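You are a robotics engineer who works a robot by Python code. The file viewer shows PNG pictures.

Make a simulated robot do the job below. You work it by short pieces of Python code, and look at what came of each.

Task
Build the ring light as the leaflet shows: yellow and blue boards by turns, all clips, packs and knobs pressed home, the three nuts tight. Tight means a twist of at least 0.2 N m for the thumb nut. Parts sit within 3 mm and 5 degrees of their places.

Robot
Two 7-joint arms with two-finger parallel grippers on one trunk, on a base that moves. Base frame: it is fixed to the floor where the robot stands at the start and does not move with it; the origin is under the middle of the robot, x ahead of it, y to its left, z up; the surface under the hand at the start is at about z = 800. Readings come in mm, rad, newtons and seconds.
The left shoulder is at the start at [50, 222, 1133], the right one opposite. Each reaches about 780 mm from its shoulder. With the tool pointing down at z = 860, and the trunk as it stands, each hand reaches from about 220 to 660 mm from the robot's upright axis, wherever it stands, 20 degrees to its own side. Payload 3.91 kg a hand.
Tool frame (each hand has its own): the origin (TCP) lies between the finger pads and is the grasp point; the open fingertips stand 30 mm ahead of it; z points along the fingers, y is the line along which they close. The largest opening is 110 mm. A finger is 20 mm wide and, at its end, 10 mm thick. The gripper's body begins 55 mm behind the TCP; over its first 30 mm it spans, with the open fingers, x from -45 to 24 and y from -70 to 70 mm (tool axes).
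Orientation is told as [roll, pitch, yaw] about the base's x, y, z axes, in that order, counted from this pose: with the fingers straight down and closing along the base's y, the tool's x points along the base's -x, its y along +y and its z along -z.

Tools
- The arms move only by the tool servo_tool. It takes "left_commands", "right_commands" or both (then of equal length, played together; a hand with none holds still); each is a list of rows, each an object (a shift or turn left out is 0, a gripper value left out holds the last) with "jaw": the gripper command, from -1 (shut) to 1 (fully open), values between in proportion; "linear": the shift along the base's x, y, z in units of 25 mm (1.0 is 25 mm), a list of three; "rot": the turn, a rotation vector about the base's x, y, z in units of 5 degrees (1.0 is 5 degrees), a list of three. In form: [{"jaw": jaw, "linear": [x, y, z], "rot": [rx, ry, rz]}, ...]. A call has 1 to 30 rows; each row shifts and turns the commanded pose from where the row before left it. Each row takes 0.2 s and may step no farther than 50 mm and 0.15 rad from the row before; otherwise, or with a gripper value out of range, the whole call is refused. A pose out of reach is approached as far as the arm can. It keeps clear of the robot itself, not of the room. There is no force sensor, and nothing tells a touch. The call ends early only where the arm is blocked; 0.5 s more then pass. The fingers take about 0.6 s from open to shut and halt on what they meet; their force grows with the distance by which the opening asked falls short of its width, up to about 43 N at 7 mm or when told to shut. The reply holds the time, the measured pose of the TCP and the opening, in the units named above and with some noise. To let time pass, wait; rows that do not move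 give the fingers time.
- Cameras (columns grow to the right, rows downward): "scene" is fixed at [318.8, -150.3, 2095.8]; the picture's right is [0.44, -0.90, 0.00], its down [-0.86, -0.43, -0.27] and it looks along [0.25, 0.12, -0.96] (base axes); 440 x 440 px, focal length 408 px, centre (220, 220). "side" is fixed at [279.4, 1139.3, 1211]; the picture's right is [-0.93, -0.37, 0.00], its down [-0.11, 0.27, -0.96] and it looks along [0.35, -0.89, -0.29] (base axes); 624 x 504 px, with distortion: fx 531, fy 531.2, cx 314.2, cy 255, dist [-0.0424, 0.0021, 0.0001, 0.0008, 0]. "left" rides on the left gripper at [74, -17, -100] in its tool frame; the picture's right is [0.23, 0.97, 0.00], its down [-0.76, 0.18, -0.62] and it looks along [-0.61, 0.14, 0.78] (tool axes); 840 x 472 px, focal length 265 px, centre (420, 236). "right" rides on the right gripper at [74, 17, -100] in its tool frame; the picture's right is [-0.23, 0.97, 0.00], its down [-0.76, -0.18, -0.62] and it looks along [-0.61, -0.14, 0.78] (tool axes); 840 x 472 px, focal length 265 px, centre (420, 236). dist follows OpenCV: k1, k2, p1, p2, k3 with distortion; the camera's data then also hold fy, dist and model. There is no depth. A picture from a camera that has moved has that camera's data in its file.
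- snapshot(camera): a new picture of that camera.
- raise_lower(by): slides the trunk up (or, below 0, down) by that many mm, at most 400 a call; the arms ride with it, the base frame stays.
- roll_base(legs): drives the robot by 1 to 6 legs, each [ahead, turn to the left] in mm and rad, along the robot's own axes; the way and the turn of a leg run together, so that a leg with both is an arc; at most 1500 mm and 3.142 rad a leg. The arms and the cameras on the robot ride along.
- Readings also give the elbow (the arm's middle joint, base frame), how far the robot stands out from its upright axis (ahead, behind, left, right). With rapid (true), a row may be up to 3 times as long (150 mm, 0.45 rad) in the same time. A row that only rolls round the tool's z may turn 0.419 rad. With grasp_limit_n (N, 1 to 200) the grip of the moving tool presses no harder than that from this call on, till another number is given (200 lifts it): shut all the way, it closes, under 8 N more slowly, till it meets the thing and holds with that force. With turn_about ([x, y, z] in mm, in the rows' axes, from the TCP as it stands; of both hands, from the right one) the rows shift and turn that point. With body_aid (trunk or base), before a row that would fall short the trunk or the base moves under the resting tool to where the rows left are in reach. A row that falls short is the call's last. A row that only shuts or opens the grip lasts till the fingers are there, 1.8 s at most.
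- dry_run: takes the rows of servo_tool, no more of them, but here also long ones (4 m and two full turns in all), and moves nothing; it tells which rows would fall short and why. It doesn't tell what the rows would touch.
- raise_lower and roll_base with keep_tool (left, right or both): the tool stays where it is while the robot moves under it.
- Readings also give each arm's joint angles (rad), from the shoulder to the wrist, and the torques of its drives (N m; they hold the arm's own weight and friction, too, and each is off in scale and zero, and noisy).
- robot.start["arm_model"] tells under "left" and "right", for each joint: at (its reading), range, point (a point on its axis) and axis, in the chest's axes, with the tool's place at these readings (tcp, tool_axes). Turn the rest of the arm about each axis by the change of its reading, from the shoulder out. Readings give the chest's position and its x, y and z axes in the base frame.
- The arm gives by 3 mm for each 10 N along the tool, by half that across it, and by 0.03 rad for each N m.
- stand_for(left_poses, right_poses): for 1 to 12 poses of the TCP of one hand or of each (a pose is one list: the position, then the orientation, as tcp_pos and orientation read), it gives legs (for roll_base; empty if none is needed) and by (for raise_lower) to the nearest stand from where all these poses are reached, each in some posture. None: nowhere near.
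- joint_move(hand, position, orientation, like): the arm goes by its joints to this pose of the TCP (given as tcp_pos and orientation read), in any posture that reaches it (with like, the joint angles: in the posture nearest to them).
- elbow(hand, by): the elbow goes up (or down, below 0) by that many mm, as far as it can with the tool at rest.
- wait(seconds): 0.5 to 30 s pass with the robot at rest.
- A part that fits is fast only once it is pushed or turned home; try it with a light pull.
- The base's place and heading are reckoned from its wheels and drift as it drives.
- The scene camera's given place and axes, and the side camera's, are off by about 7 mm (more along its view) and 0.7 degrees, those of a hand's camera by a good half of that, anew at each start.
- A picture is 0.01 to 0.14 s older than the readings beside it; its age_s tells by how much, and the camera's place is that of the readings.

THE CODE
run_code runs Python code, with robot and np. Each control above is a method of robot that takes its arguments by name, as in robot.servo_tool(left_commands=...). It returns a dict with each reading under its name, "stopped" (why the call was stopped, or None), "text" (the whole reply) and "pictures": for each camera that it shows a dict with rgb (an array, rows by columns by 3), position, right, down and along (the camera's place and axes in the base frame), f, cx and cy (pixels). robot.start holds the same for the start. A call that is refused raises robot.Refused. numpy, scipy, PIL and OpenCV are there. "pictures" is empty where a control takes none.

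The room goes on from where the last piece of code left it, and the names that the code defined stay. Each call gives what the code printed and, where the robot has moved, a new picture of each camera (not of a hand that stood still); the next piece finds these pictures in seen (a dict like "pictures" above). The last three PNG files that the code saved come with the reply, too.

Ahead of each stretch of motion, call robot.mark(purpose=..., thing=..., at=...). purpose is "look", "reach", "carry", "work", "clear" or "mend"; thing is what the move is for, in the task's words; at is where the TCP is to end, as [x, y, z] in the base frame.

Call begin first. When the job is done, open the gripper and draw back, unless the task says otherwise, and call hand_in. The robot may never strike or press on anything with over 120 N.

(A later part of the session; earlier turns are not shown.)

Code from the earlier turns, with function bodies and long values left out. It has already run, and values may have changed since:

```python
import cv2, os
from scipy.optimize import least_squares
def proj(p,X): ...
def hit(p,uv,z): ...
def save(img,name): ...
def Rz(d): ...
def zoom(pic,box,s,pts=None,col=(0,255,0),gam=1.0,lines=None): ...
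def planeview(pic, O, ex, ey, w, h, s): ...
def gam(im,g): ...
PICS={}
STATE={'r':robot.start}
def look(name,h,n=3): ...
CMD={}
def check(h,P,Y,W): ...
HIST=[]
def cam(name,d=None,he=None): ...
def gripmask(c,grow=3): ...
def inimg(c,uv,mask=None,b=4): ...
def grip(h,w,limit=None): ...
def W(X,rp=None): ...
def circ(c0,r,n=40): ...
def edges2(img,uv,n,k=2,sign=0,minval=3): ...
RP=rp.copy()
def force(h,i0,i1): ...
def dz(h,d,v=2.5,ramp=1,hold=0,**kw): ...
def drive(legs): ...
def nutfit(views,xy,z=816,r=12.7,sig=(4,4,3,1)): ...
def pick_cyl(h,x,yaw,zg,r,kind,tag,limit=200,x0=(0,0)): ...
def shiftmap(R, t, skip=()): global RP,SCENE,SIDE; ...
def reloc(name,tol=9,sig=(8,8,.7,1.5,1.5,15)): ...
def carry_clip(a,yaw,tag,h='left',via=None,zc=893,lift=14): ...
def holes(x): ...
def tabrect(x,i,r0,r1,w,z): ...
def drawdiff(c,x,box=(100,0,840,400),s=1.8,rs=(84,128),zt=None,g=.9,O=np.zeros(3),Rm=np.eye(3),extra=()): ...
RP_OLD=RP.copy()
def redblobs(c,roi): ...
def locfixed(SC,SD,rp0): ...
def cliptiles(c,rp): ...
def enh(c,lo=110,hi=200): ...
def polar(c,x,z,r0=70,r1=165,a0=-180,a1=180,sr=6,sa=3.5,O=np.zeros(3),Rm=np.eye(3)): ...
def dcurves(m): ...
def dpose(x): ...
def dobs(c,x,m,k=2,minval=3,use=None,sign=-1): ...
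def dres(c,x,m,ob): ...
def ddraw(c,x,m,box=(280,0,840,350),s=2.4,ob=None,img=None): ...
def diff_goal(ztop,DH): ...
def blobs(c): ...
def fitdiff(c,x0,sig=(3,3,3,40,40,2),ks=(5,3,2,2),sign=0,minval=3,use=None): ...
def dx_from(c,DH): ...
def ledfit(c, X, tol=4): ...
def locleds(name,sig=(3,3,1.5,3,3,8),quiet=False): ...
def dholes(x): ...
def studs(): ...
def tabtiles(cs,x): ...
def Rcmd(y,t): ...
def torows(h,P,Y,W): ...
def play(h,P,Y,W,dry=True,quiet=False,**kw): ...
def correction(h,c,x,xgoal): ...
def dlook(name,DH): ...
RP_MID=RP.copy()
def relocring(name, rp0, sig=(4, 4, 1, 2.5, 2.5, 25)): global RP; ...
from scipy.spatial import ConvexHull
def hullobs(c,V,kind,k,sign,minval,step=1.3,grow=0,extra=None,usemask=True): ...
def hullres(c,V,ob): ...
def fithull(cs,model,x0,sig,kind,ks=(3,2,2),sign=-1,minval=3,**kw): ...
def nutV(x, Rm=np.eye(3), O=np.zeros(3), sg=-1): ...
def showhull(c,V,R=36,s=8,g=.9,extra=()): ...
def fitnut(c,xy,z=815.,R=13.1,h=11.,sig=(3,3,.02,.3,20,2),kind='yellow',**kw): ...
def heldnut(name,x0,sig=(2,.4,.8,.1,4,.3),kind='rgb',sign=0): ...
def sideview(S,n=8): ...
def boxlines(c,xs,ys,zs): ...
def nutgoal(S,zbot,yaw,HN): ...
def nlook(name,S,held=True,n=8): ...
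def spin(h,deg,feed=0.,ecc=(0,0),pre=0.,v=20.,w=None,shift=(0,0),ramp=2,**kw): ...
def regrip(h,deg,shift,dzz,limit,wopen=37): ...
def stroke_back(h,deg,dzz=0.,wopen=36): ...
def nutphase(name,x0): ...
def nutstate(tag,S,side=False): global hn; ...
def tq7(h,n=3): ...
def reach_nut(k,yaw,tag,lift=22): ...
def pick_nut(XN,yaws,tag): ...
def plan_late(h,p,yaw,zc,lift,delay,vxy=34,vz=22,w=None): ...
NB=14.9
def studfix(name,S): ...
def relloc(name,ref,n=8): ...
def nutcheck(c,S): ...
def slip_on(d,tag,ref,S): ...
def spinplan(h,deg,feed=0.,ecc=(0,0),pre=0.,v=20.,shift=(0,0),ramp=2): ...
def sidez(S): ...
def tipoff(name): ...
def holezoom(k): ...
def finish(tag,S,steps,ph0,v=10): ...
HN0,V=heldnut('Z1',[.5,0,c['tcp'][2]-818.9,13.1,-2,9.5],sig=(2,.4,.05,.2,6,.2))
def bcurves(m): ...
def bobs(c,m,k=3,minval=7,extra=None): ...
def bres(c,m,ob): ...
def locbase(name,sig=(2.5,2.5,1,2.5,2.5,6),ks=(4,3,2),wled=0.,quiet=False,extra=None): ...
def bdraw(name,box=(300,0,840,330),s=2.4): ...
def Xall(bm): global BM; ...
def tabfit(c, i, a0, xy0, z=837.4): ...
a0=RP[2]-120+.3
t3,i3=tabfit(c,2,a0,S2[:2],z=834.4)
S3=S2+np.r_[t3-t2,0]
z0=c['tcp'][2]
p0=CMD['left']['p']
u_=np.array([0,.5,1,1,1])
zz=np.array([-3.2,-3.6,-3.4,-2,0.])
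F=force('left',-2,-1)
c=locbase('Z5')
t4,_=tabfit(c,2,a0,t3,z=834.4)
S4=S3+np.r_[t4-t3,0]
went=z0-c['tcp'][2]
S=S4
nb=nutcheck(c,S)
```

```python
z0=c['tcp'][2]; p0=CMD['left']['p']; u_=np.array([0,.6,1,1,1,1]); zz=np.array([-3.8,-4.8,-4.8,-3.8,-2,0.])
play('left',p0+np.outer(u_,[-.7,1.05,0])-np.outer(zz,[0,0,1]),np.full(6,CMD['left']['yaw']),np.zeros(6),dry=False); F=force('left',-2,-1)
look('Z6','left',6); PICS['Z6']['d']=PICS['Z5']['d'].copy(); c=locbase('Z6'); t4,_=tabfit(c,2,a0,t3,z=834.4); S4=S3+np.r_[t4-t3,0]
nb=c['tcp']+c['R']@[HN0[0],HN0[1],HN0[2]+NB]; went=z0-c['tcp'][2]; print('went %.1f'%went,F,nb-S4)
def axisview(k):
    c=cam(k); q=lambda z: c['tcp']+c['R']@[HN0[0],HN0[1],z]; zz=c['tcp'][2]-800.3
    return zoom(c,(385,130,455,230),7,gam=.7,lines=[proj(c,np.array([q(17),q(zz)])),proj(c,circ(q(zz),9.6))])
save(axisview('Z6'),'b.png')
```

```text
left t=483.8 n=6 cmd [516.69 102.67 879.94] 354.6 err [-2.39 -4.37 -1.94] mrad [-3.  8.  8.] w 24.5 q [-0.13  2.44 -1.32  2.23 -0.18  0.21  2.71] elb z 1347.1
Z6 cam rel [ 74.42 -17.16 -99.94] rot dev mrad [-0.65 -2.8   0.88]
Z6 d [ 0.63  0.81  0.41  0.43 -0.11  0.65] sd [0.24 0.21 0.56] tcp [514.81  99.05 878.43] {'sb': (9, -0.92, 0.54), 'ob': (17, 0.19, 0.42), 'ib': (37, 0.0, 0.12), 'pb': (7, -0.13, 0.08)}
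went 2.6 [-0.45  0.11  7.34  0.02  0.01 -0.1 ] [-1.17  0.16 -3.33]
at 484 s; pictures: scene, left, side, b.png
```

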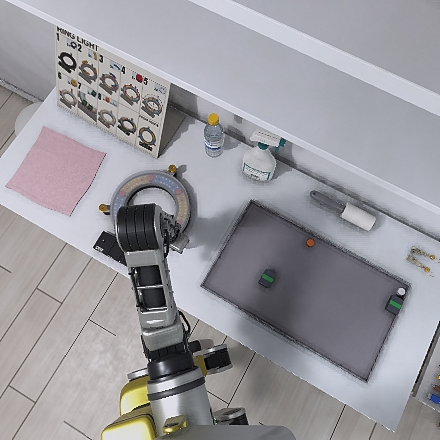

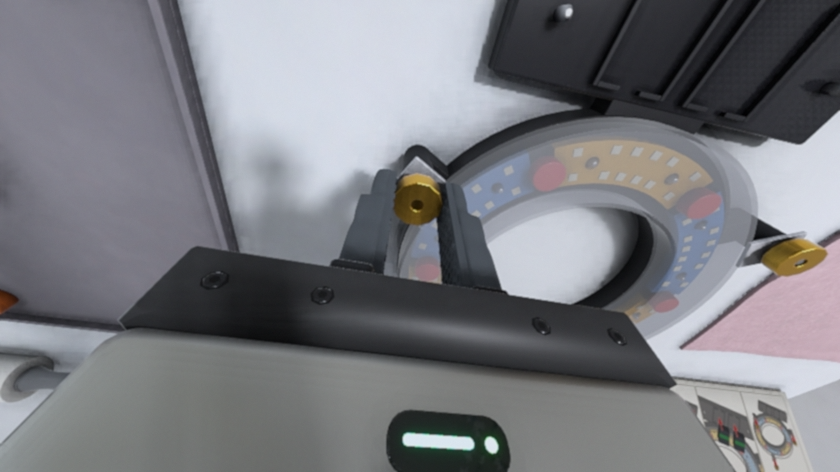

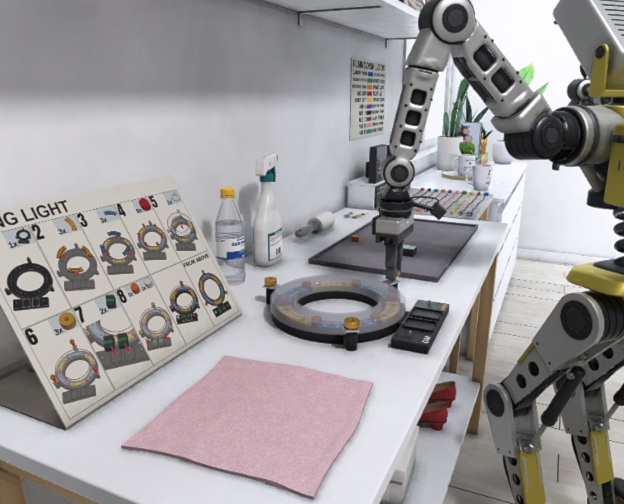

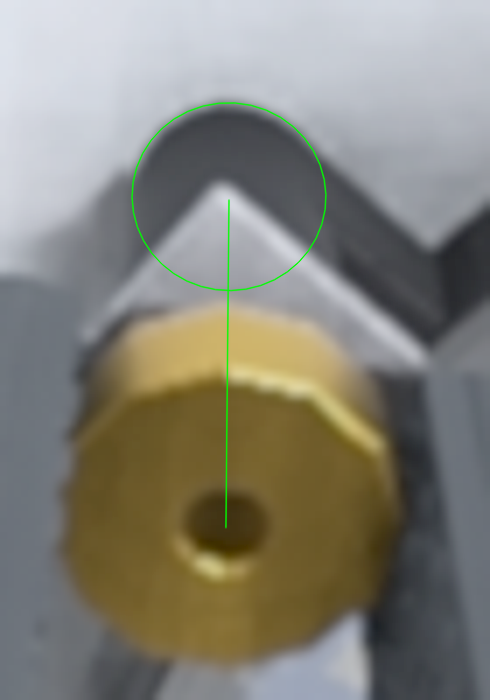

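```python
robot.mark(purpose='work',thing='thumb nut',at=[float(S4[0]),float(S4[1]),869.])
dz('left',873.1-CMD['left']['p'][2],v=2.5); print(force('left',-2,-1)); look('Z7','left',6); PICS['Z7']['d']=PICS['Z6']['d'].copy(); c=locbase('Z7'); S=S4
for d in (-360,-372,-380,-390): print(d,check('left',*spinplan('left',d,v=21))[:150])
```

```text
left t=484.9 n=4 cmd [516.69 102.67 873.1 ] 354.6 err [-2.29 -4.97 -1.  ] mrad [-3.  8.  8.] w 24.5 q [-0.14  2.42 -1.31  2.23 -0.18  0.2   2.71] elb z 1342.3
[ 1.95  1.03 -3.81  0.02 -0.05  0.02]
Z7 cam rel [  73.94  -17.02 -100.74] rot dev mrad [-1.08 -1.6  -0.05]
Z7 d [ 0.34  1.19  0.96  1.52 -0.6   0.25] sd [0.23 0.21 0.58] tcp [514.8   98.9  873.39] {'pt': (1, 0.88, 0.0), 'ob': (15, 0.18, 0.13), 'sb': (9, -1.09, 0.63), 'pb': (7, -0.11, 0.11), 'ib': (30, 0.0, 0.11)}
-360 every row is in reach
-372 every row is in reach
-380 every row is in reach
-390 every row is in reach
at 485 s; pictures: scene, left, side
```

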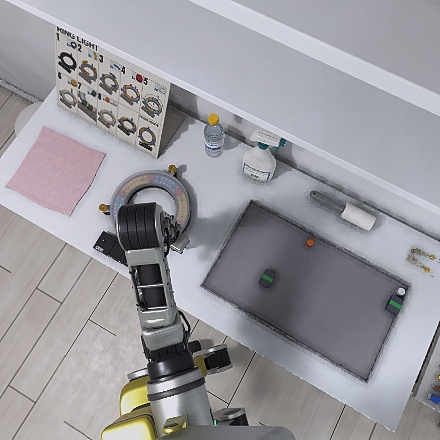

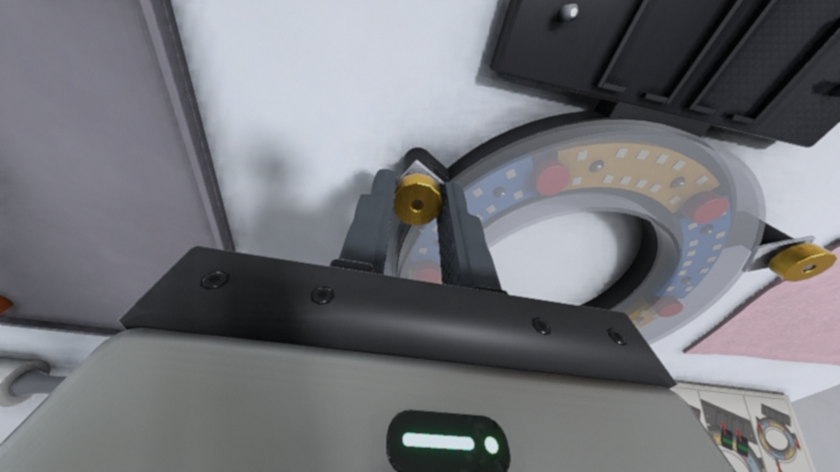

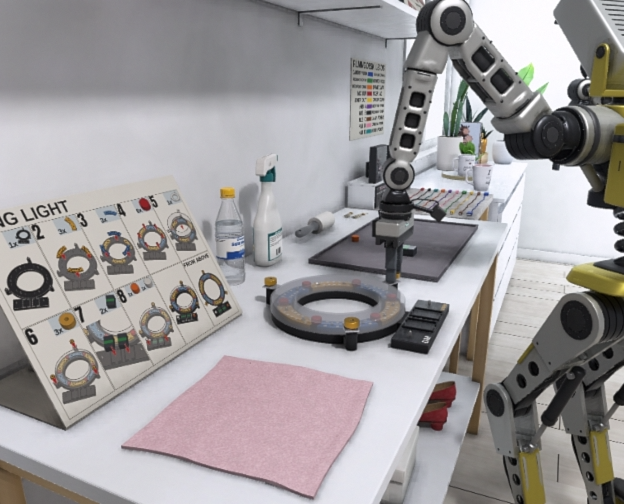

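```python
hn=np.array([.5,0,18,12.6,0,9.4]); K=['Z7']; TURN=0
spin('left',-380,feed=.7,pre=.5,ecc=(.4,0),v=21); t,ph=nutstate('Z8',S); K.append('Z8'); TURN+=380
assert abs(t-.1)<.17
for k in range(2):
    grip('left',36); spin('left',375,feed=-(2.3 if k==0 else 1.),v=23.5,ramp=1); grip('left',0)
    spin('left',-375,feed=1.,v=21); t,ph=nutstate('Z9%d'%k,S); K.append('Z9%d'%k); TURN+=375
    if abs(t-.1)>.17: break
save(np.hstack([zoom(cam(k),(388,163,448,228),5,gam=.7) for k in K]),'b.png')
```

```text
left t=489.5 n=21 cmd [516.66 102.53 871.9 ] -25.4 err [-3.76 -5.33 -0.6 ] mrad [-4.  6. 12.] w 24.5 q [ 0.76  2.34 -1.6   2.23 -1.46  0.75 -2.9 ] elb z 1274.5
== Z8 z 872.1 j7 torque 0.10 lag 12 w 24.5 nut [ 0.7 -0.2 16.6] phase 1.4 res 0.30
left t=490.1 n=1 cmd [516.66 102.53 871.9 ] -25.4 err [-1.66 -2.23 -1.5 ] mrad [-4.  6. 10.] w 35.7 q [ 0.76  2.33 -1.61  2.22 -1.46  0.74 -2.9 ] elb z 1272.4
left t=493.9 n=17 cmd [516.66 102.53 874.2 ] 349.6 err [-3.16 -4.33 -1.8 ] mrad [-1.  2. 10.] w 35.7 q [-0.14  2.42 -1.31  2.23 -0.19  0.19  2.63] elb z 1342.4
left t=494.4 n=1 cmd [516.66 102.53 874.2 ] 349.6 err [-3.46 -4.73 -1.9 ] mrad [-1.  0. 14.] w 23.0 q [-0.14  2.42 -1.31  2.23 -0.19  0.19  2.63] elb z 1342.4
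left t=498.8 n=20 cmd [516.66 102.53 873.2 ] -25.4 err [-3.16 -5.03 -2.3 ] mrad [-3.  1.  7.] w 23.1 q [ 0.77  2.34 -1.61  2.23 -1.47  0.75 -2.89] elb z 1271.0
== Z90 z 870.4 j7 torque 0.09 lag 7 w 23.1 nut [ 1.2 -0.1 16.7] phase -8.9 res 0.28
left t=499.4 n=1 cmd [516.66 102.53 873.2 ] -25.4 err [-1.86 -5.43 -3.2 ] mrad [-2.  1. 12.] w 35.9 q [ 0.77  2.34 -1.61  2.23 -1.48  0.75 -2.88] elb z 1273.3
left t=503.2 n=17 cmd [516.66 102.53 874.2 ] 349.6 err [-1.56 -3.43 -1.8 ] mrad [ 2.  1. 17.] w 35.9 q [-0.14  2.42 -1.31  2.23 -0.2   0.19  2.65] elb z 1340.8
left t=503.7 n=1 cmd [516.66 102.53 874.2 ] 349.6 err [-3.36 -4.53 -2.7 ] mrad [-6.  4. 12.] w 24.4 q [-0.13  2.42 -1.32  2.23 -0.21  0.2   2.64] elb z 1340.9
left t=508.1 n=20 cmd [516.66 102.53 873.2 ] -25.4 err [-2.56 -5.93 -2.2 ] mrad [-2.  2. 10.] w 24.4 q [ 0.77  2.34 -1.61  2.23 -1.48  0.75 -2.88] elb z 1268.7
== Z91 z 870.5 j7 torque 0.08 lag 10 w 24.4 nut [ 1.4 -0.1 17. ] phase 5.4 res 0.29
at 508 s; pictures: scene, left, side, b.png
```

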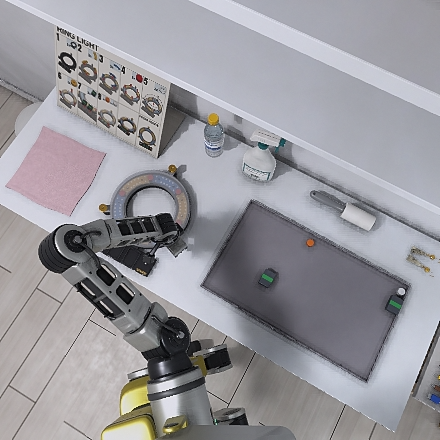

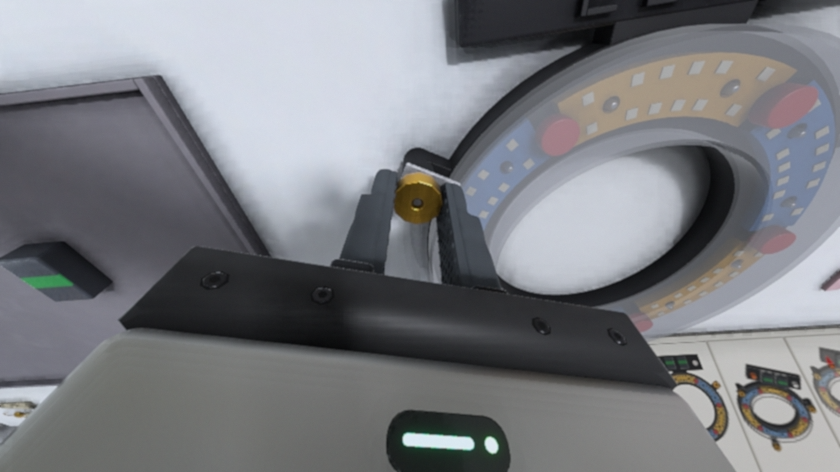

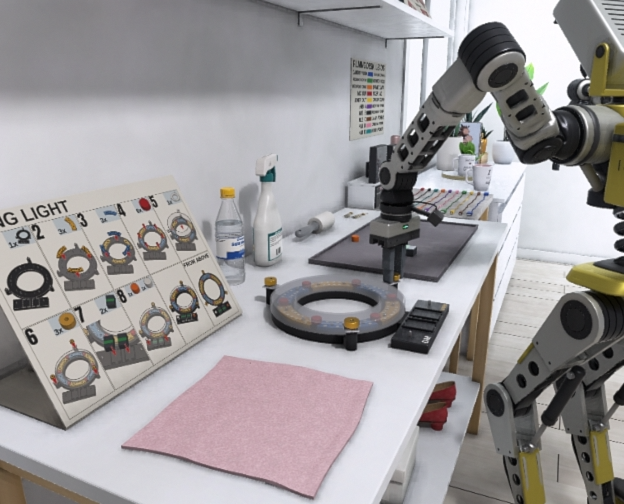

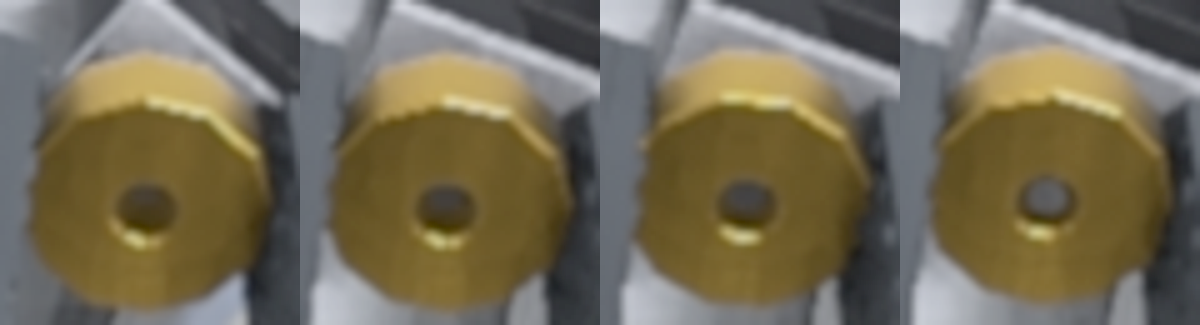

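```python
grip('left',36); spin('left',380,feed=-1.8,v=23.5,ramp=1); grip('left',0)
t0,ph0=nutstate('Za',S); spin('left',-310,feed=.8,v=21); t,ph=nutstate('Zb',S); K=['Za','Zb']; done=t<-.08
if not done:
    K2,done=finish('Zc',S,(-38,-34),ph); K+=K2
print(done); save(np.hstack([zoom(cam(k),(388,163,448,228),6,gam=.7) for k in K]),'b.png')
```

```text
left t=508.6 n=1 cmd [516.66 102.53 873.2 ] -25.4 err [-3.06 -4.13 -3.2 ] mrad [-3.  0.  9.] w 36.3 q [ 0.77  2.34 -1.61  2.23 -1.48  0.74 -2.89] elb z 1270.9
left t=512.8 n=18 cmd [516.66 102.53 875.  ] 354.6 err [-2.36 -4.63 -2.4 ] mrad [-1.  0. 21.] w 36.3 q [-0.14  2.42 -1.31  2.23 -0.14  0.18  2.68] elb z 1340.3
left t=513.3 n=1 cmd [516.66 102.53 875.  ] 354.6 err [-2.26 -4.93 -2.4 ] mrad [ 1. -0. 11.] w 24.2 q [-0.15  2.42 -1.31  2.23 -0.15  0.18  2.68] elb z 1340.3
== Za z 872.5 j7 torque 0.16 lag 11 w 24.2 nut [ 1.8 -0.4 17.6] phase -4.6 res 0.30
left t=517.3 n=17 cmd [516.66 102.53 874.2 ] 44.6 err [-2.06 -4.13 -2.6 ] mrad [-5.  1. 12.] w 24.1 q [ 0.67  2.34 -1.57  2.23 -1.43  0.67 -1.68] elb z 1283.1
== Zb z 872.0 j7 torque -0.03 lag 12 w 24.1 nut [ 1.4 -0.3 18.6] phase -2.5 res 0.22
left t=518.5 n=5 cmd [516.66 102.53 874.12] 6.6 err [-1.66 -4.43 -2.72] mrad [-3.  3. 26.] w 24.7 q [ 0.73  2.34 -1.59  2.23 -1.45  0.72 -2.33] elb z 1275.2
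== Zc0 z 871.2 j7 torque -0.26 lag 26 w 24.7 nut [ 1.4 -0.4 18.3] phase -10.5 res 0.30
True
at 519 s; pictures: scene, left, side, b.png
```

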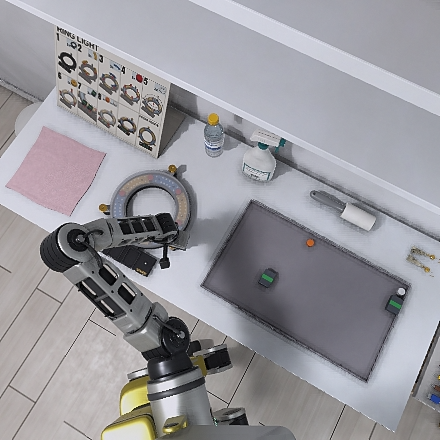

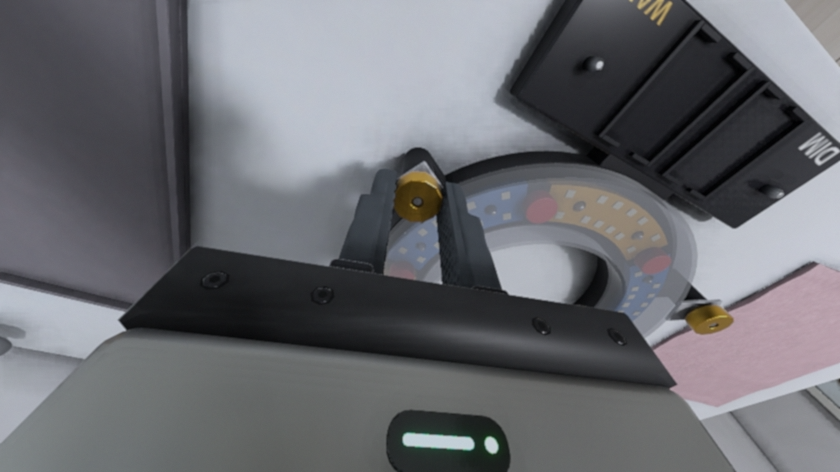

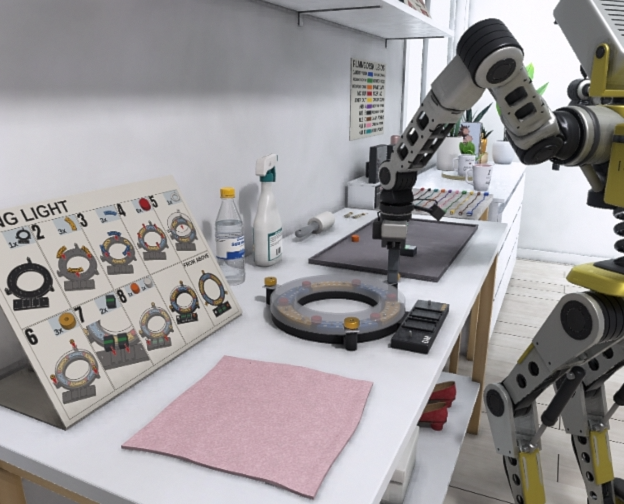

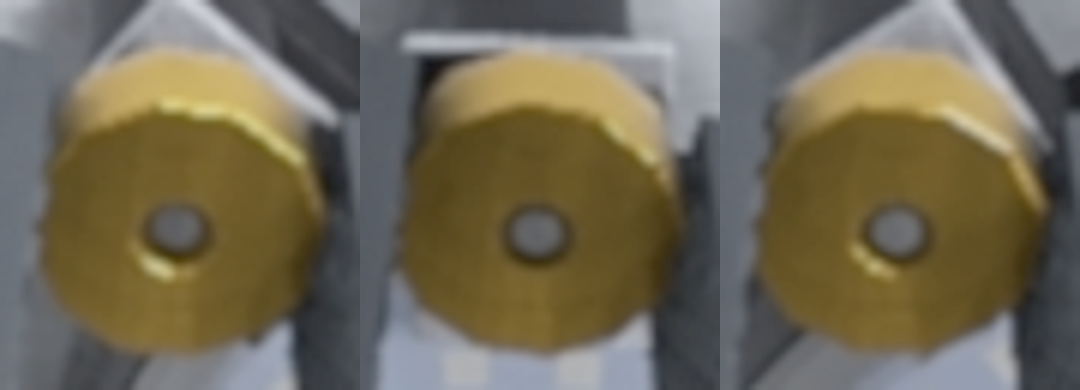

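```python
robot.mark(purpose='clear',thing='thumb nut',at=[float(S[0]),float(S[1]),900.])
grip('left',52,limit=200); print(HIST[-1]['tq'][6]); assert STATE['r']['left_grip_width']>48
look('Zd','left',16); PICS['Zd']['d']=PICS['Z7']['d'].copy(); c=locbase('Zd')
save(zoom(c,(490,0,840,240),3.8,gam=.5),'a.png')
def ringview(c,x0,x1,y0,y1,z,s,g=.5):
    R=Rz(RP[2]); im=planeview(c,W([(x0+x1)/2,(y0+y1)/2,z]),-R[:,1],-R[:,0],y1-y0,x1-x0,s); im=np.ascontiguousarray(gam(im,g))
    for xx in range(int(np.ceil(x0/10))*10,int(x1)+1,10):
        cv2.putText(im,str(xx),(2,int((x1-xx)*s)+4),0,.35,(0,255,255),1)
        for yy in range(int(np.ceil(y0/10))*10,int(y1)+1,10): cv2.drawMarker(im,(int((y1-yy)*s),int((x1-xx)*s)),(0,255,255),0,3,1)
    for yy in range(int(np.ceil(y0/10))*10,int(y1)+1,10): cv2.putText(im,str(yy),(int((y1-yy)*s)-10,10),0,.35,(0,255,255),1)
    return im
save(np.vstack([ringview(c,-205,-125,-105,105,816.3,6),ringview(cam('Z3'),-205,-125,-105,105,816.3,6)]),'b.png')
```

```text
left t=519.1 n=1 cmd [516.66 102.53 874.12] 6.6 err [-2.06 -4.03 -3.92] mrad [-3. -0. 12.] w 51.6 q [ 0.73  2.34 -1.59  2.23 -1.45  0.72 -2.34] elb z 1275.2
0.06
Zd cam rel [  73.37  -16.74 -100.35] rot dev mrad [ 0.22  1.13 -0.18]
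Zd d [-0.07  1.15 -0.29 -1.98 -9.59  2.19] sd [0.29 0.15 0.54] tcp [514.74  99.78 870.03] {'pt': (17, -0.19, 0.21), 'ob': (21, 0.2, 0.52), 'sb': (10, -1.07, 0.83), 'pb': (10, -0.04, 0.07), 'ib': (23, -0.15, 0.12)}
at 519 s; pictures: scene, left, side, a.png, b.png
```

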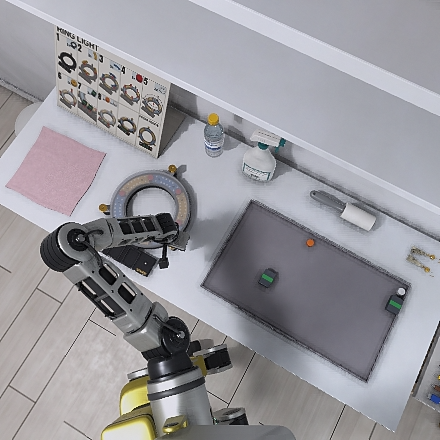

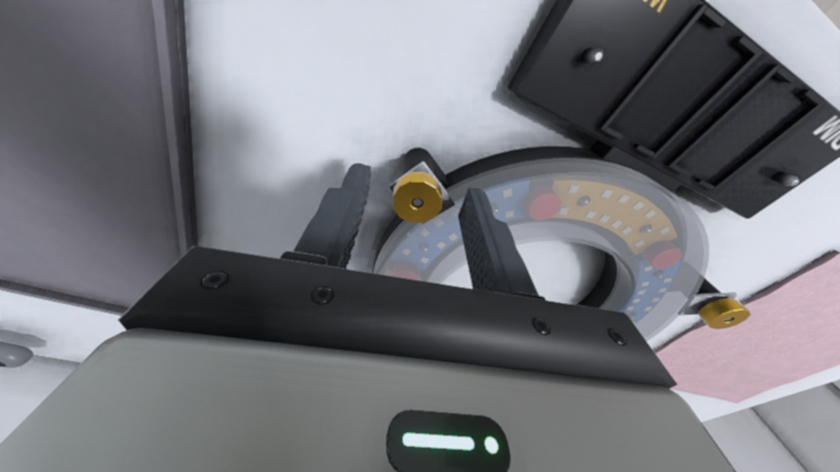

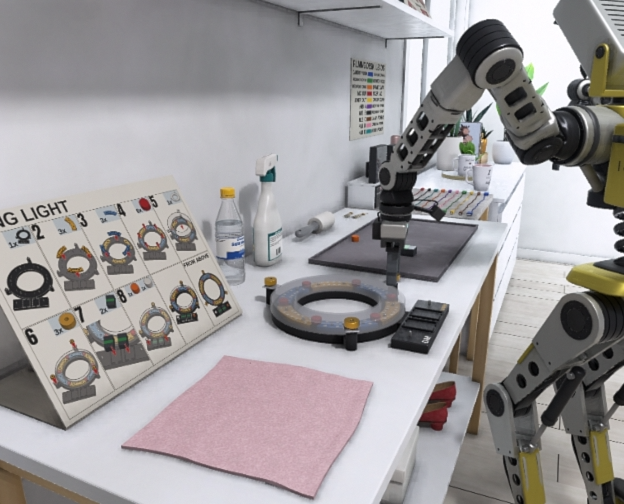

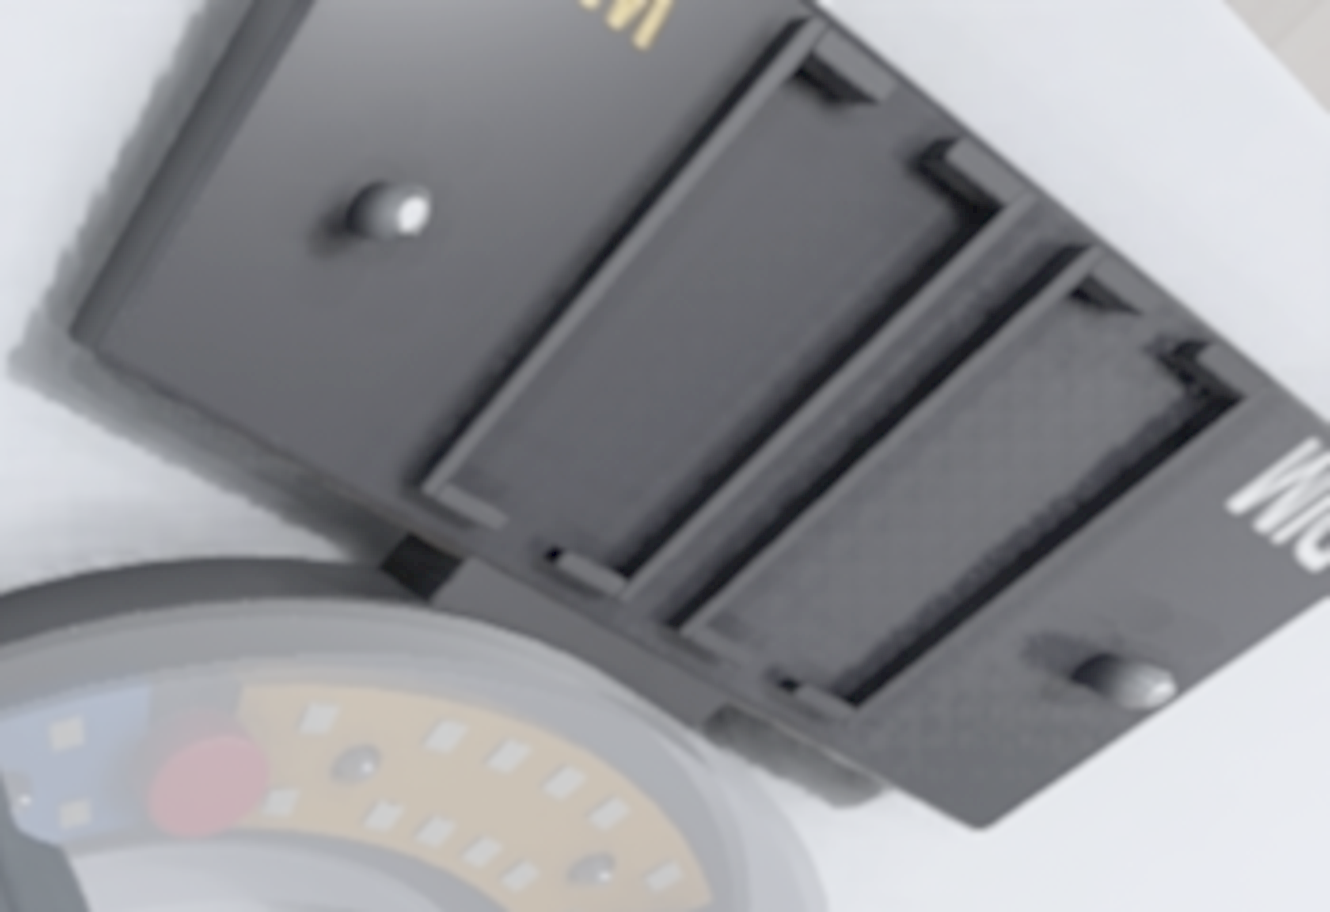

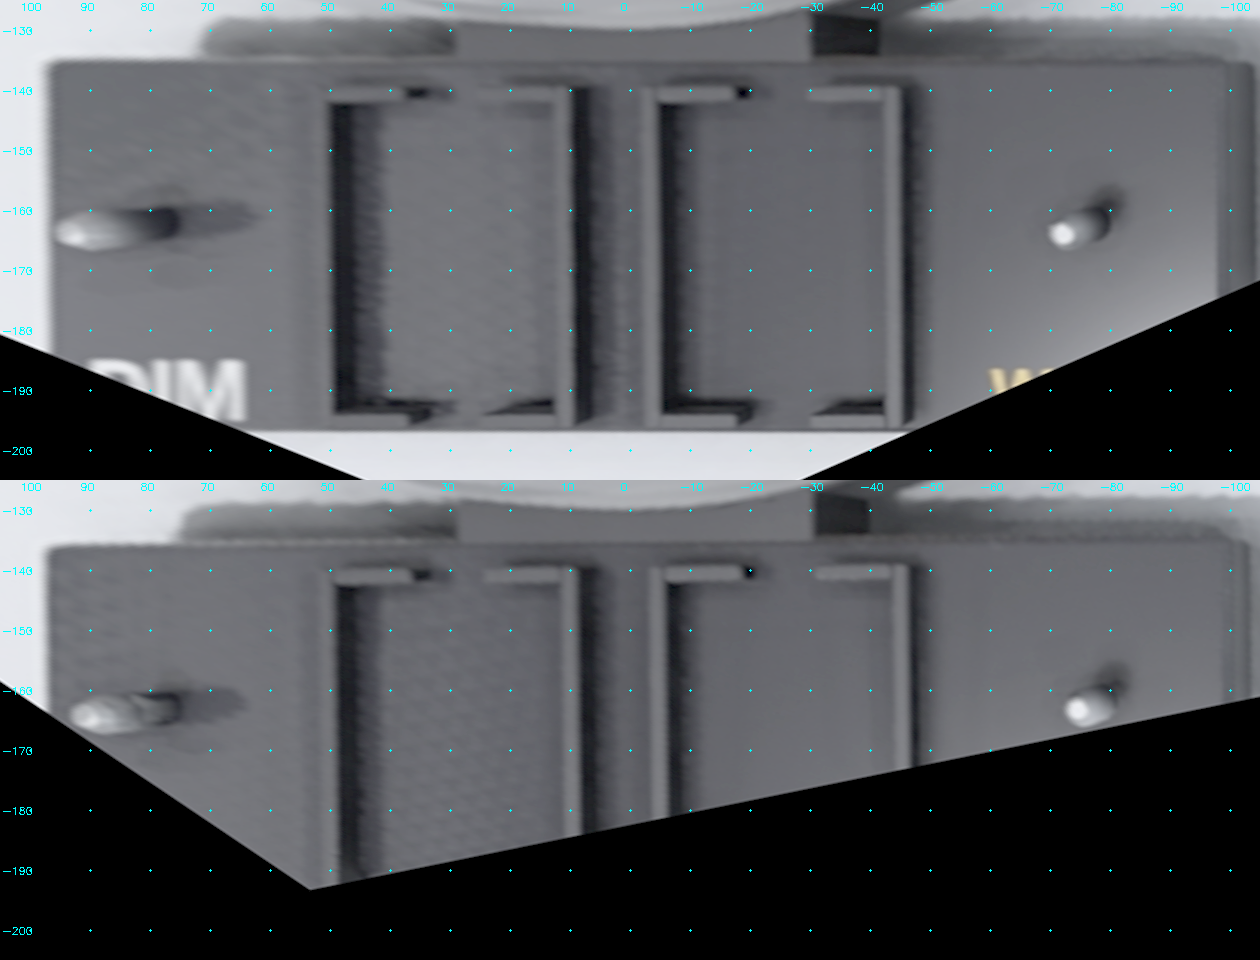

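```python
def boxV(x,Rm=np.eye(3),O=np.zeros(3),sg=-1):
    # x = cx, cy, ztop, angle of the long side, L, W, H
    q=np.array([[1,1],[-1,1],[-1,-1],[1,-1]])*[x[4]/2,x[5]/2]; U=np.c_[q,np.zeros(4)]@Rz(x[3]).T
    return O+np.vstack([x[:3]+U,x[:3]+U+[0,0,sg*x[6]]])@Rm.T
def showbox(c,V,R=80,s=3.3,g=.6,extra=()):
    uv=proj(c,V); u=uv.mean(0).astype(int); L=[uv[[0,1,2,3,0]],uv[[4,5,6,7,4]]]+[uv[[i,i+4]] for i in range(4)]+[proj(c,e) for e in extra]
    return zoom(c,(u[0]-R,u[1]-R,u[0]+R,u[1]+R),s,gam=g,lines=L)
c=cam('N10'); P4=np.array([hit(c,np.array(q,float),824.) for q in ((260,31),(331,113),(313,164),(224,92))]); print(P4)
c=cam('O0'); P4=np.array([hit(c,np.array(q,float),824.) for q in ((546,44),(663,35),(630,124),(533,131))]); print(P4, np.linalg.norm(P4-np.roll(P4,1,0),axis=1))
cen=P4.mean(0); d=(P4[1]-P4[0]+P4[2]-P4[3]); XP=np.r_[cen,np.degrees(np.arctan2(d[1],d[0])),50,36,20]; print(XP)
save(np.vstack([np.hstack([showbox(cam(k),boxV(XP),R=95,s=2.6) for k in ks]) for ks in (('N10','N11','K0'),('O0','O1','J0'))]),'a.png')
```

```text
[[ 523.84 -192.61  824.  ]
 [ 563.17 -200.32  824.  ]
 [ 569.96 -230.63  824.  ]
 [ 520.66 -227.23  824.  ]]
[[ 525.6  -191.5   824.  ]
 [ 574.12 -197.2   824.  ]
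 [ 571.32 -233.4   824.  ]
 [ 523.02 -228.11  824.  ]] [36.7  48.85 36.31 48.59]
[ 548.52 -212.55  824.     -6.48   50.     36.     20.  ]
at 519 s; pictures: a.png
```

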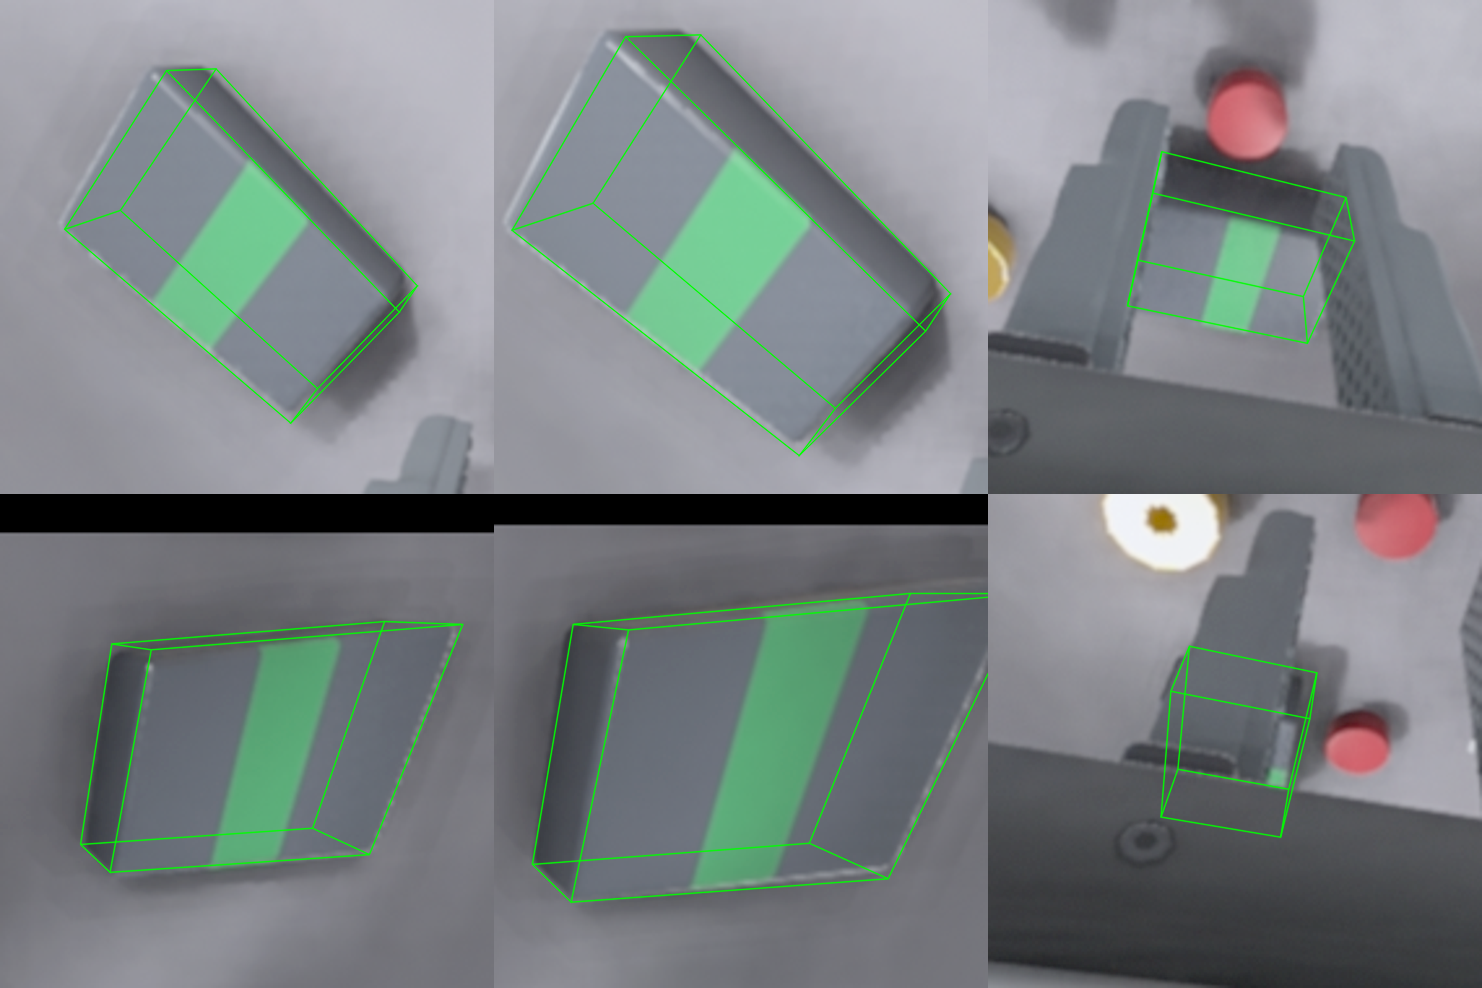

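```python
def packV(x,ch=1.2,Rm=np.eye(3),O=np.zeros(3),sg=1):
    # x = cx, cy, zbottom, angle, L, W, H ; sg=+1 where z points up
    V=[]
    for a in (1,-1):
        for b in (1,-1):
            for z,dzz in ((0,ch),(x[6],-ch)):
                V+=[[a*x[4]/2,b*(x[5]/2-ch),z+dzz],[a*(x[4]/2-ch),b*x[5]/2,z+dzz],[a*(x[4]/2-ch),b*(x[5]/2-ch),z]]
    V=np.array(V); V[:,2]*=sg
    return O+(x[:3]+V@Rz(x[3]).T)@Rm.T
def stripe(x,sw,Rm=np.eye(3),O=np.zeros(3),sg=1):
    v=np.linspace(-x[5]/2+3,x[5]/2-3,14); X=np.vstack([np.stack([0*v+s*sw/2,v,0*v+sg*x[6]],1) for s in (-1,1)]); N=np.vstack([np.tile([s,0,0.],(14,1)) for s in (-1,1)])
    R=Rm@Rz(x[3]); return O+x[:3]@Rm.T+X@R.T,N@R.T,R[:,1]
def stripeobs(c,X,N,T,k):
    uv=proj(c,X); t=proj(c,X+.1*T)-uv; t/=np.linalg.norm(t,axis=1)[:,None]; n=np.stack([t[:,1],-t[:,0]],1); n*=np.sign(((proj(c,X+.1*N)-uv)*n).sum(1))[:,None]
    a=c['rgb'].astype(np.float32); ok,e,b=edges2(a[...,1]-(a[...,0]+a[...,2])/2,uv,n,k,-1,3); ok&=inimg(c,uv,gripmask(c,1),3); return np.where(ok)[0],e[ok],n[ok]
KS=['N10','N11','K0','O0','O1','K1']; cs=[cam(k) for k in KS]
p=np.r_[548.5,-212,-6.5,50,36,21.5,1.2,12,np.zeros(3*len(KS))]
def un(p,i): o=p[8+3*i:11+3*i]; return np.r_[p[0]+o[0],p[1]+o[1],804.2+o[2],p[2],p[3:6]]
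for k in (6,4,2,2):
    ob=[(hullobs(c,packV(un(p,i),p[6]),'rgb',k,0,2.5,step=2.),stripeobs(c,*stripe(un(p,i),p[7]),k)) for i,c in enumerate(cs)]
    def f(p):
        r=[np.repeat(p[8:]/np.tile([1.2,1.2,.7],len(KS)),16)/4,np.repeat((p[6]-1.2)/.4,16)/4]
        for i,(c,(oh,os_)) in enumerate(zip(cs,ob)):
            r.append(hullres(c,packV(un(p,i),p[6]),oh)/.7); r.append(((proj(c,stripe(un(p,i),p[7])[0][os_[0]])-os_[1])*os_[2]).sum(1)/.4)
        return np.concatenate(r)
    s=least_squares(f,p,loss='cauchy'); p=s.x
print(p[:8],p[8:].reshape(-1,3)); PK=p[:8].copy()
def showpack(c,V,R=95,s=2.6,g=.6,extra=()):
    uv=proj(c,V); hv=ConvexHull(uv).vertices; u=uv.mean(0).astype(int); return zoom(c,(u[0]-R,u[1]-R,u[0]+R,u[1]+R),s,gam=g,lines=[uv[np.r_[hv,hv[0]]]]+[proj(c,e) for e in extra])
T=[showpack(c,packV(un(p,i),p[6]),extra=[stripe(un(p,i),p[7])[0][:14],stripe(un(p,i),p[7])[0][14:]]) for i,c in enumerate(cs)]; save(np.vstack([np.hstack(T[:3]),np.hstack(T[3:])]),'a.png')
```

```text
[ 547.14 -212.78   -4.71   50.32   36.28   20.7     1.77   12.38] [[-0.64 -0.02 -1.37]
 [-0.62  0.38 -0.41]
 [ 0.85  0.87  0.67]
 [ 0.98 -0.16  0.44]
 [ 0.13  0.87  0.69]
 [-0.67 -2.33 -0.24]]
at 519 s; pictures: a.png
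```

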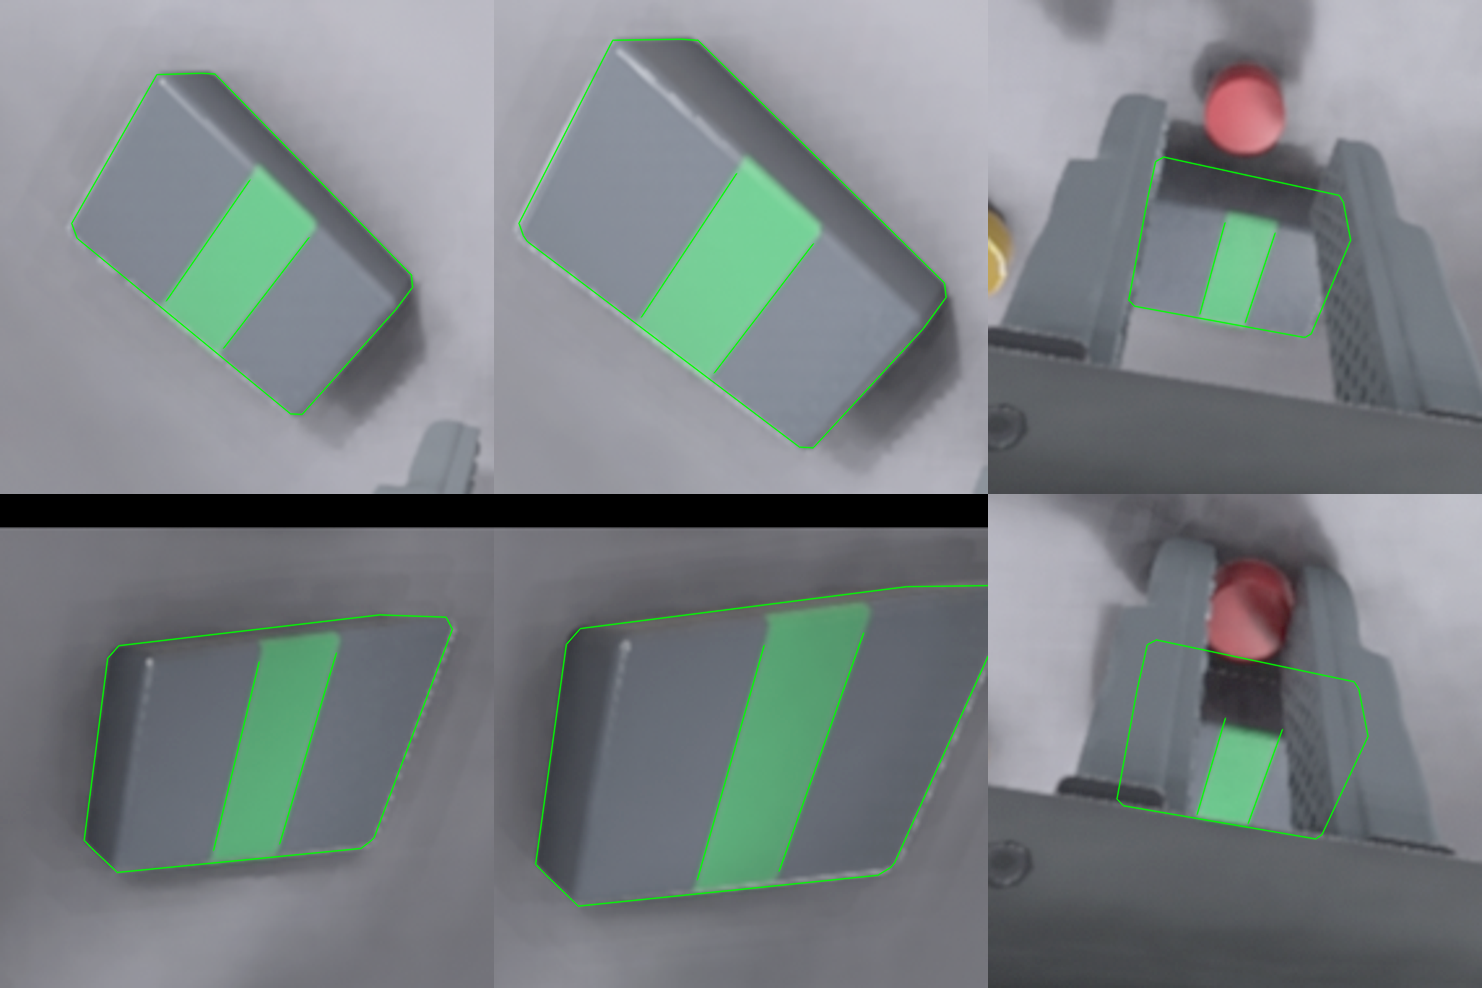

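```python
PM=dict(bx=-166.,by=26.5,ax=25.5,ay=18.3,tr=2.7,zr=821.3,pz=816.3,g=6.,px0=-135.,px1=-197.,pw=99.5,ch=1.)
def pcurves(m):
    # points, outward face normals, kind: t = top edge of a face, b = its foot
    out=[]
    def seg(p0,p1,N,n,tag):
        u=np.linspace(0,1,n)[:,None]; q=np.array(p0,float)*(1-u)+np.array(p1,float)*u
        for z,k in ((m['zr'],'t'),(m['pz'],'b')): out.append((np.c_[q,np.full(n,z)],np.tile(np.r_[N,0.],(n,1)),tag+k))
    for b in (-1,1):
        cy=b*m['by']
        for s in (-1,1):
            seg((m['bx']-20,cy+s*(m['ay']+m['tr'])),(m['bx']+20,cy+s*(m['ay']+m['tr'])),(0,s),14,'lo')
            seg((m['bx']-20,cy+s*m['ay']),(m['bx']+20,cy+s*m['ay']),(0,-s),14,'li')
            for e in (-1,1):
                seg((m['bx']+e*(m['ax']+m['tr']),cy+s*(m['g']+3)),(m['bx']+e*(m['ax']+m['tr']),cy+s*(m['ay']-1)),(e,0),4,'eo')
                seg((m['bx']+e*m['ax'],cy+s*(m['g']+3)),(m['bx']+e*m['ax'],cy+s*(m['ay']-4)),(-e,0),4,'ei')
    u=np.r_[np.linspace(-.95,-.35,18),np.linspace(.35,.95,18)]; u2=np.linspace(-.95,.95,46); v=np.linspace(.08,.92,16)
    for z,k in ((m['pz']-m['ch'],'Pt'),(800.3,'Pb')):
        out.append((np.stack([0*u+m['px0'],u*m['pw'],0*u+z],1),np.tile([1,0.,0],(len(u),1)),k)); out.append((np.stack([0*u2+m['px1'],u2*m['pw'],0*u2+z],1),np.tile([-1,0.,0],(len(u2),1)),k))
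        for sg in (-1,1): out.append((np.stack([m['px0']+v*(m['px1']-m['px0']),0*v+sg*m['pw'],0*v+z],1),np.tile([0,sg,0.],(len(v),1)),k))
    return np.vstack([o[0] for o in out]),np.vstack([o[1] for o in out]),np.concatenate([[o[2]]*len(o[0]) for o in out])
def pobs(c,m,k=2,extra=None,rp=None,minval=2.2):
    rp=RP if rp is None else rp; X,N,tag=pcurves(m); Xw=W(X,rp); Nw=N@Rz(rp[2]).T; v=c['position']-Xw; dist=np.linalg.norm(v,axis=1); v/=dist[:,None]; fac=(v*Nw).sum(1)
    ok=(-v@c['along']>.25); uv=proj(c,Xw); T=np.cross([0,0,1.],Nw); t=proj(c,Xw+.1*T)-uv; t/=np.linalg.norm(t,axis=1)[:,None]+1e-12; n=np.stack([t[:,1],-t[:,0]],1)
    n*=np.sign(((proj(c,Xw+.1*Nw)-uv)*n).sum(1))[:,None]; mask=gripmask(c,3) if extra is None else gripmask(c,3)|extra
    ok&=inimg(c,uv,mask,4); rail=~np.isin(tag,['Pt','Pb']); wide=np.abs(((proj(c,Xw+[0,0,5.])-uv)*n).sum(1))>2.2
    ok&=np.where(rail,(fac>.05)&wide,np.where(tag=='Pt',fac<-.04,fac>.1)); sg=np.where(rail&np.char.endswith(tag,'t'),-1,1)
    g=255*(c['rgb'].astype(float).mean(2)/255)**.6; i=np.where(ok)[0]
    o1,e1,b1=edges2(g,uv[i],n[i],k,1,minval); o2,e2,b2=edges2(g,uv[i],n[i],k,-1,minval); s=sg[i]>0
    o=np.where(s,o1,o2); e=np.where(s[:,None],e1,e2); b=np.where(s,b1,b2); o&=rail[i]|(b>6)
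    return i[o],e[o],n[i][o],tag[i][o]
def pres(c,m,ob,rp=None): return ((proj(c,W(pcurves(m)[0][ob[0]],rp))-ob[1])*ob[2]).sum(1)
def pdraw(c,m,ob,s=3.5,rp=None,g=.5,extra=()):
    uv=proj(c,W(pcurves(m)[0][ob[0]],rp)); lo=np.maximum(uv.min(0)-15,0).astype(int); hi=np.minimum(uv.max(0)+15,[840,472]).astype(int); s=min(s,1300/(hi[0]-lo[0])); im=zoom(c,(*lo,*hi),s,gam=g,lines=list(extra))
    for U_,col in ((uv,(0,255,0)),(ob[1],(255,0,0))):
        for u in U_: cv2.circle(im,tuple(np.round(((u-lo)*s-.5)*16).astype(int)),20,col,-1,cv2.LINE_AA,4)
    return im
rows=[]
for k,pp in PICS.items():
    if 'hand' not in pp or 'tcp' not in pp or pp['hand']!='left': continue
    c=cam(k); keys=list(PICS); rp=RP if keys.index(k)>=keys.index('D17') else (RP_MID if keys.index(k)>=keys.index('D10') else RP_OLD)
    X=W(np.array([[x_,y_,821] for x_ in (-185,-166,-147) for y_ in (-45,-26,-8,8,26,45)]),rp); ok=((X-c['position'])@c['along']>30)&inimg(c,proj(c,X),gripmask(c,0),2)
    if ok.sum()>=8: rows.append((k,int(ok.sum()),np.round(Rz(-rp[2])@(c['position']-[rp[0],rp[1],0])).tolist(),'d' in pp))
for r_ in rows: print(r_)
```

```text
('start_left', 18, [-259.0, -204.0, 1226.0], True)
('A1', 18, [-128.0, -491.0, 1098.0], True)
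('B0', 18, [-18.0, -205.0, 1014.0], True)
('D2', 17, [-122.0, 72.0, 964.0], True)
('D3', 15, [-121.0, 71.0, 948.0], True)
('F2', 17, [120.0, -73.0, 966.0], True)
('F3', 13, [122.0, -72.0, 947.0], True)
('J8', 8, [-21.0, 69.0, 978.0], True)
('U0', 8, [-22.0, -36.0, 955.0], True)
('U1', 10, [-23.0, -36.0, 965.0], True)
('K2', 17, [-74.0, -17.0, 968.0], True)
('K3', 17, [-75.0, -20.0, 956.0], True)
('K4', 17, [-76.0, -20.0, 956.0], True)
('N1f0', 13, [-117.0, 185.0, 972.0], False)
('N1f2', 18, [-22.0, 79.0, 970.0], False)
('Z3', 14, [-144.0, -139.0, 983.0], True)
('Z4', 14, [-144.0, -142.0, 981.0], True)
('Z5', 14, [-144.0, -141.0, 980.0], True)
('Z6', 14, [-145.0, -140.0, 978.0], True)
('Z7', 13, [-145.0, -141.0, 973.0], True)
('Za', 13, [-146.0, -142.0, 972.0], False)
('Zb', 18, [-110.0, -191.0, 971.0], False)
('Zc0', 18, [-141.0, -157.0, 970.0], False)
('Zd', 18, [-142.0, -154.0, 969.0], True)
at 519 s; pictures: none, as the robot has not moved
```

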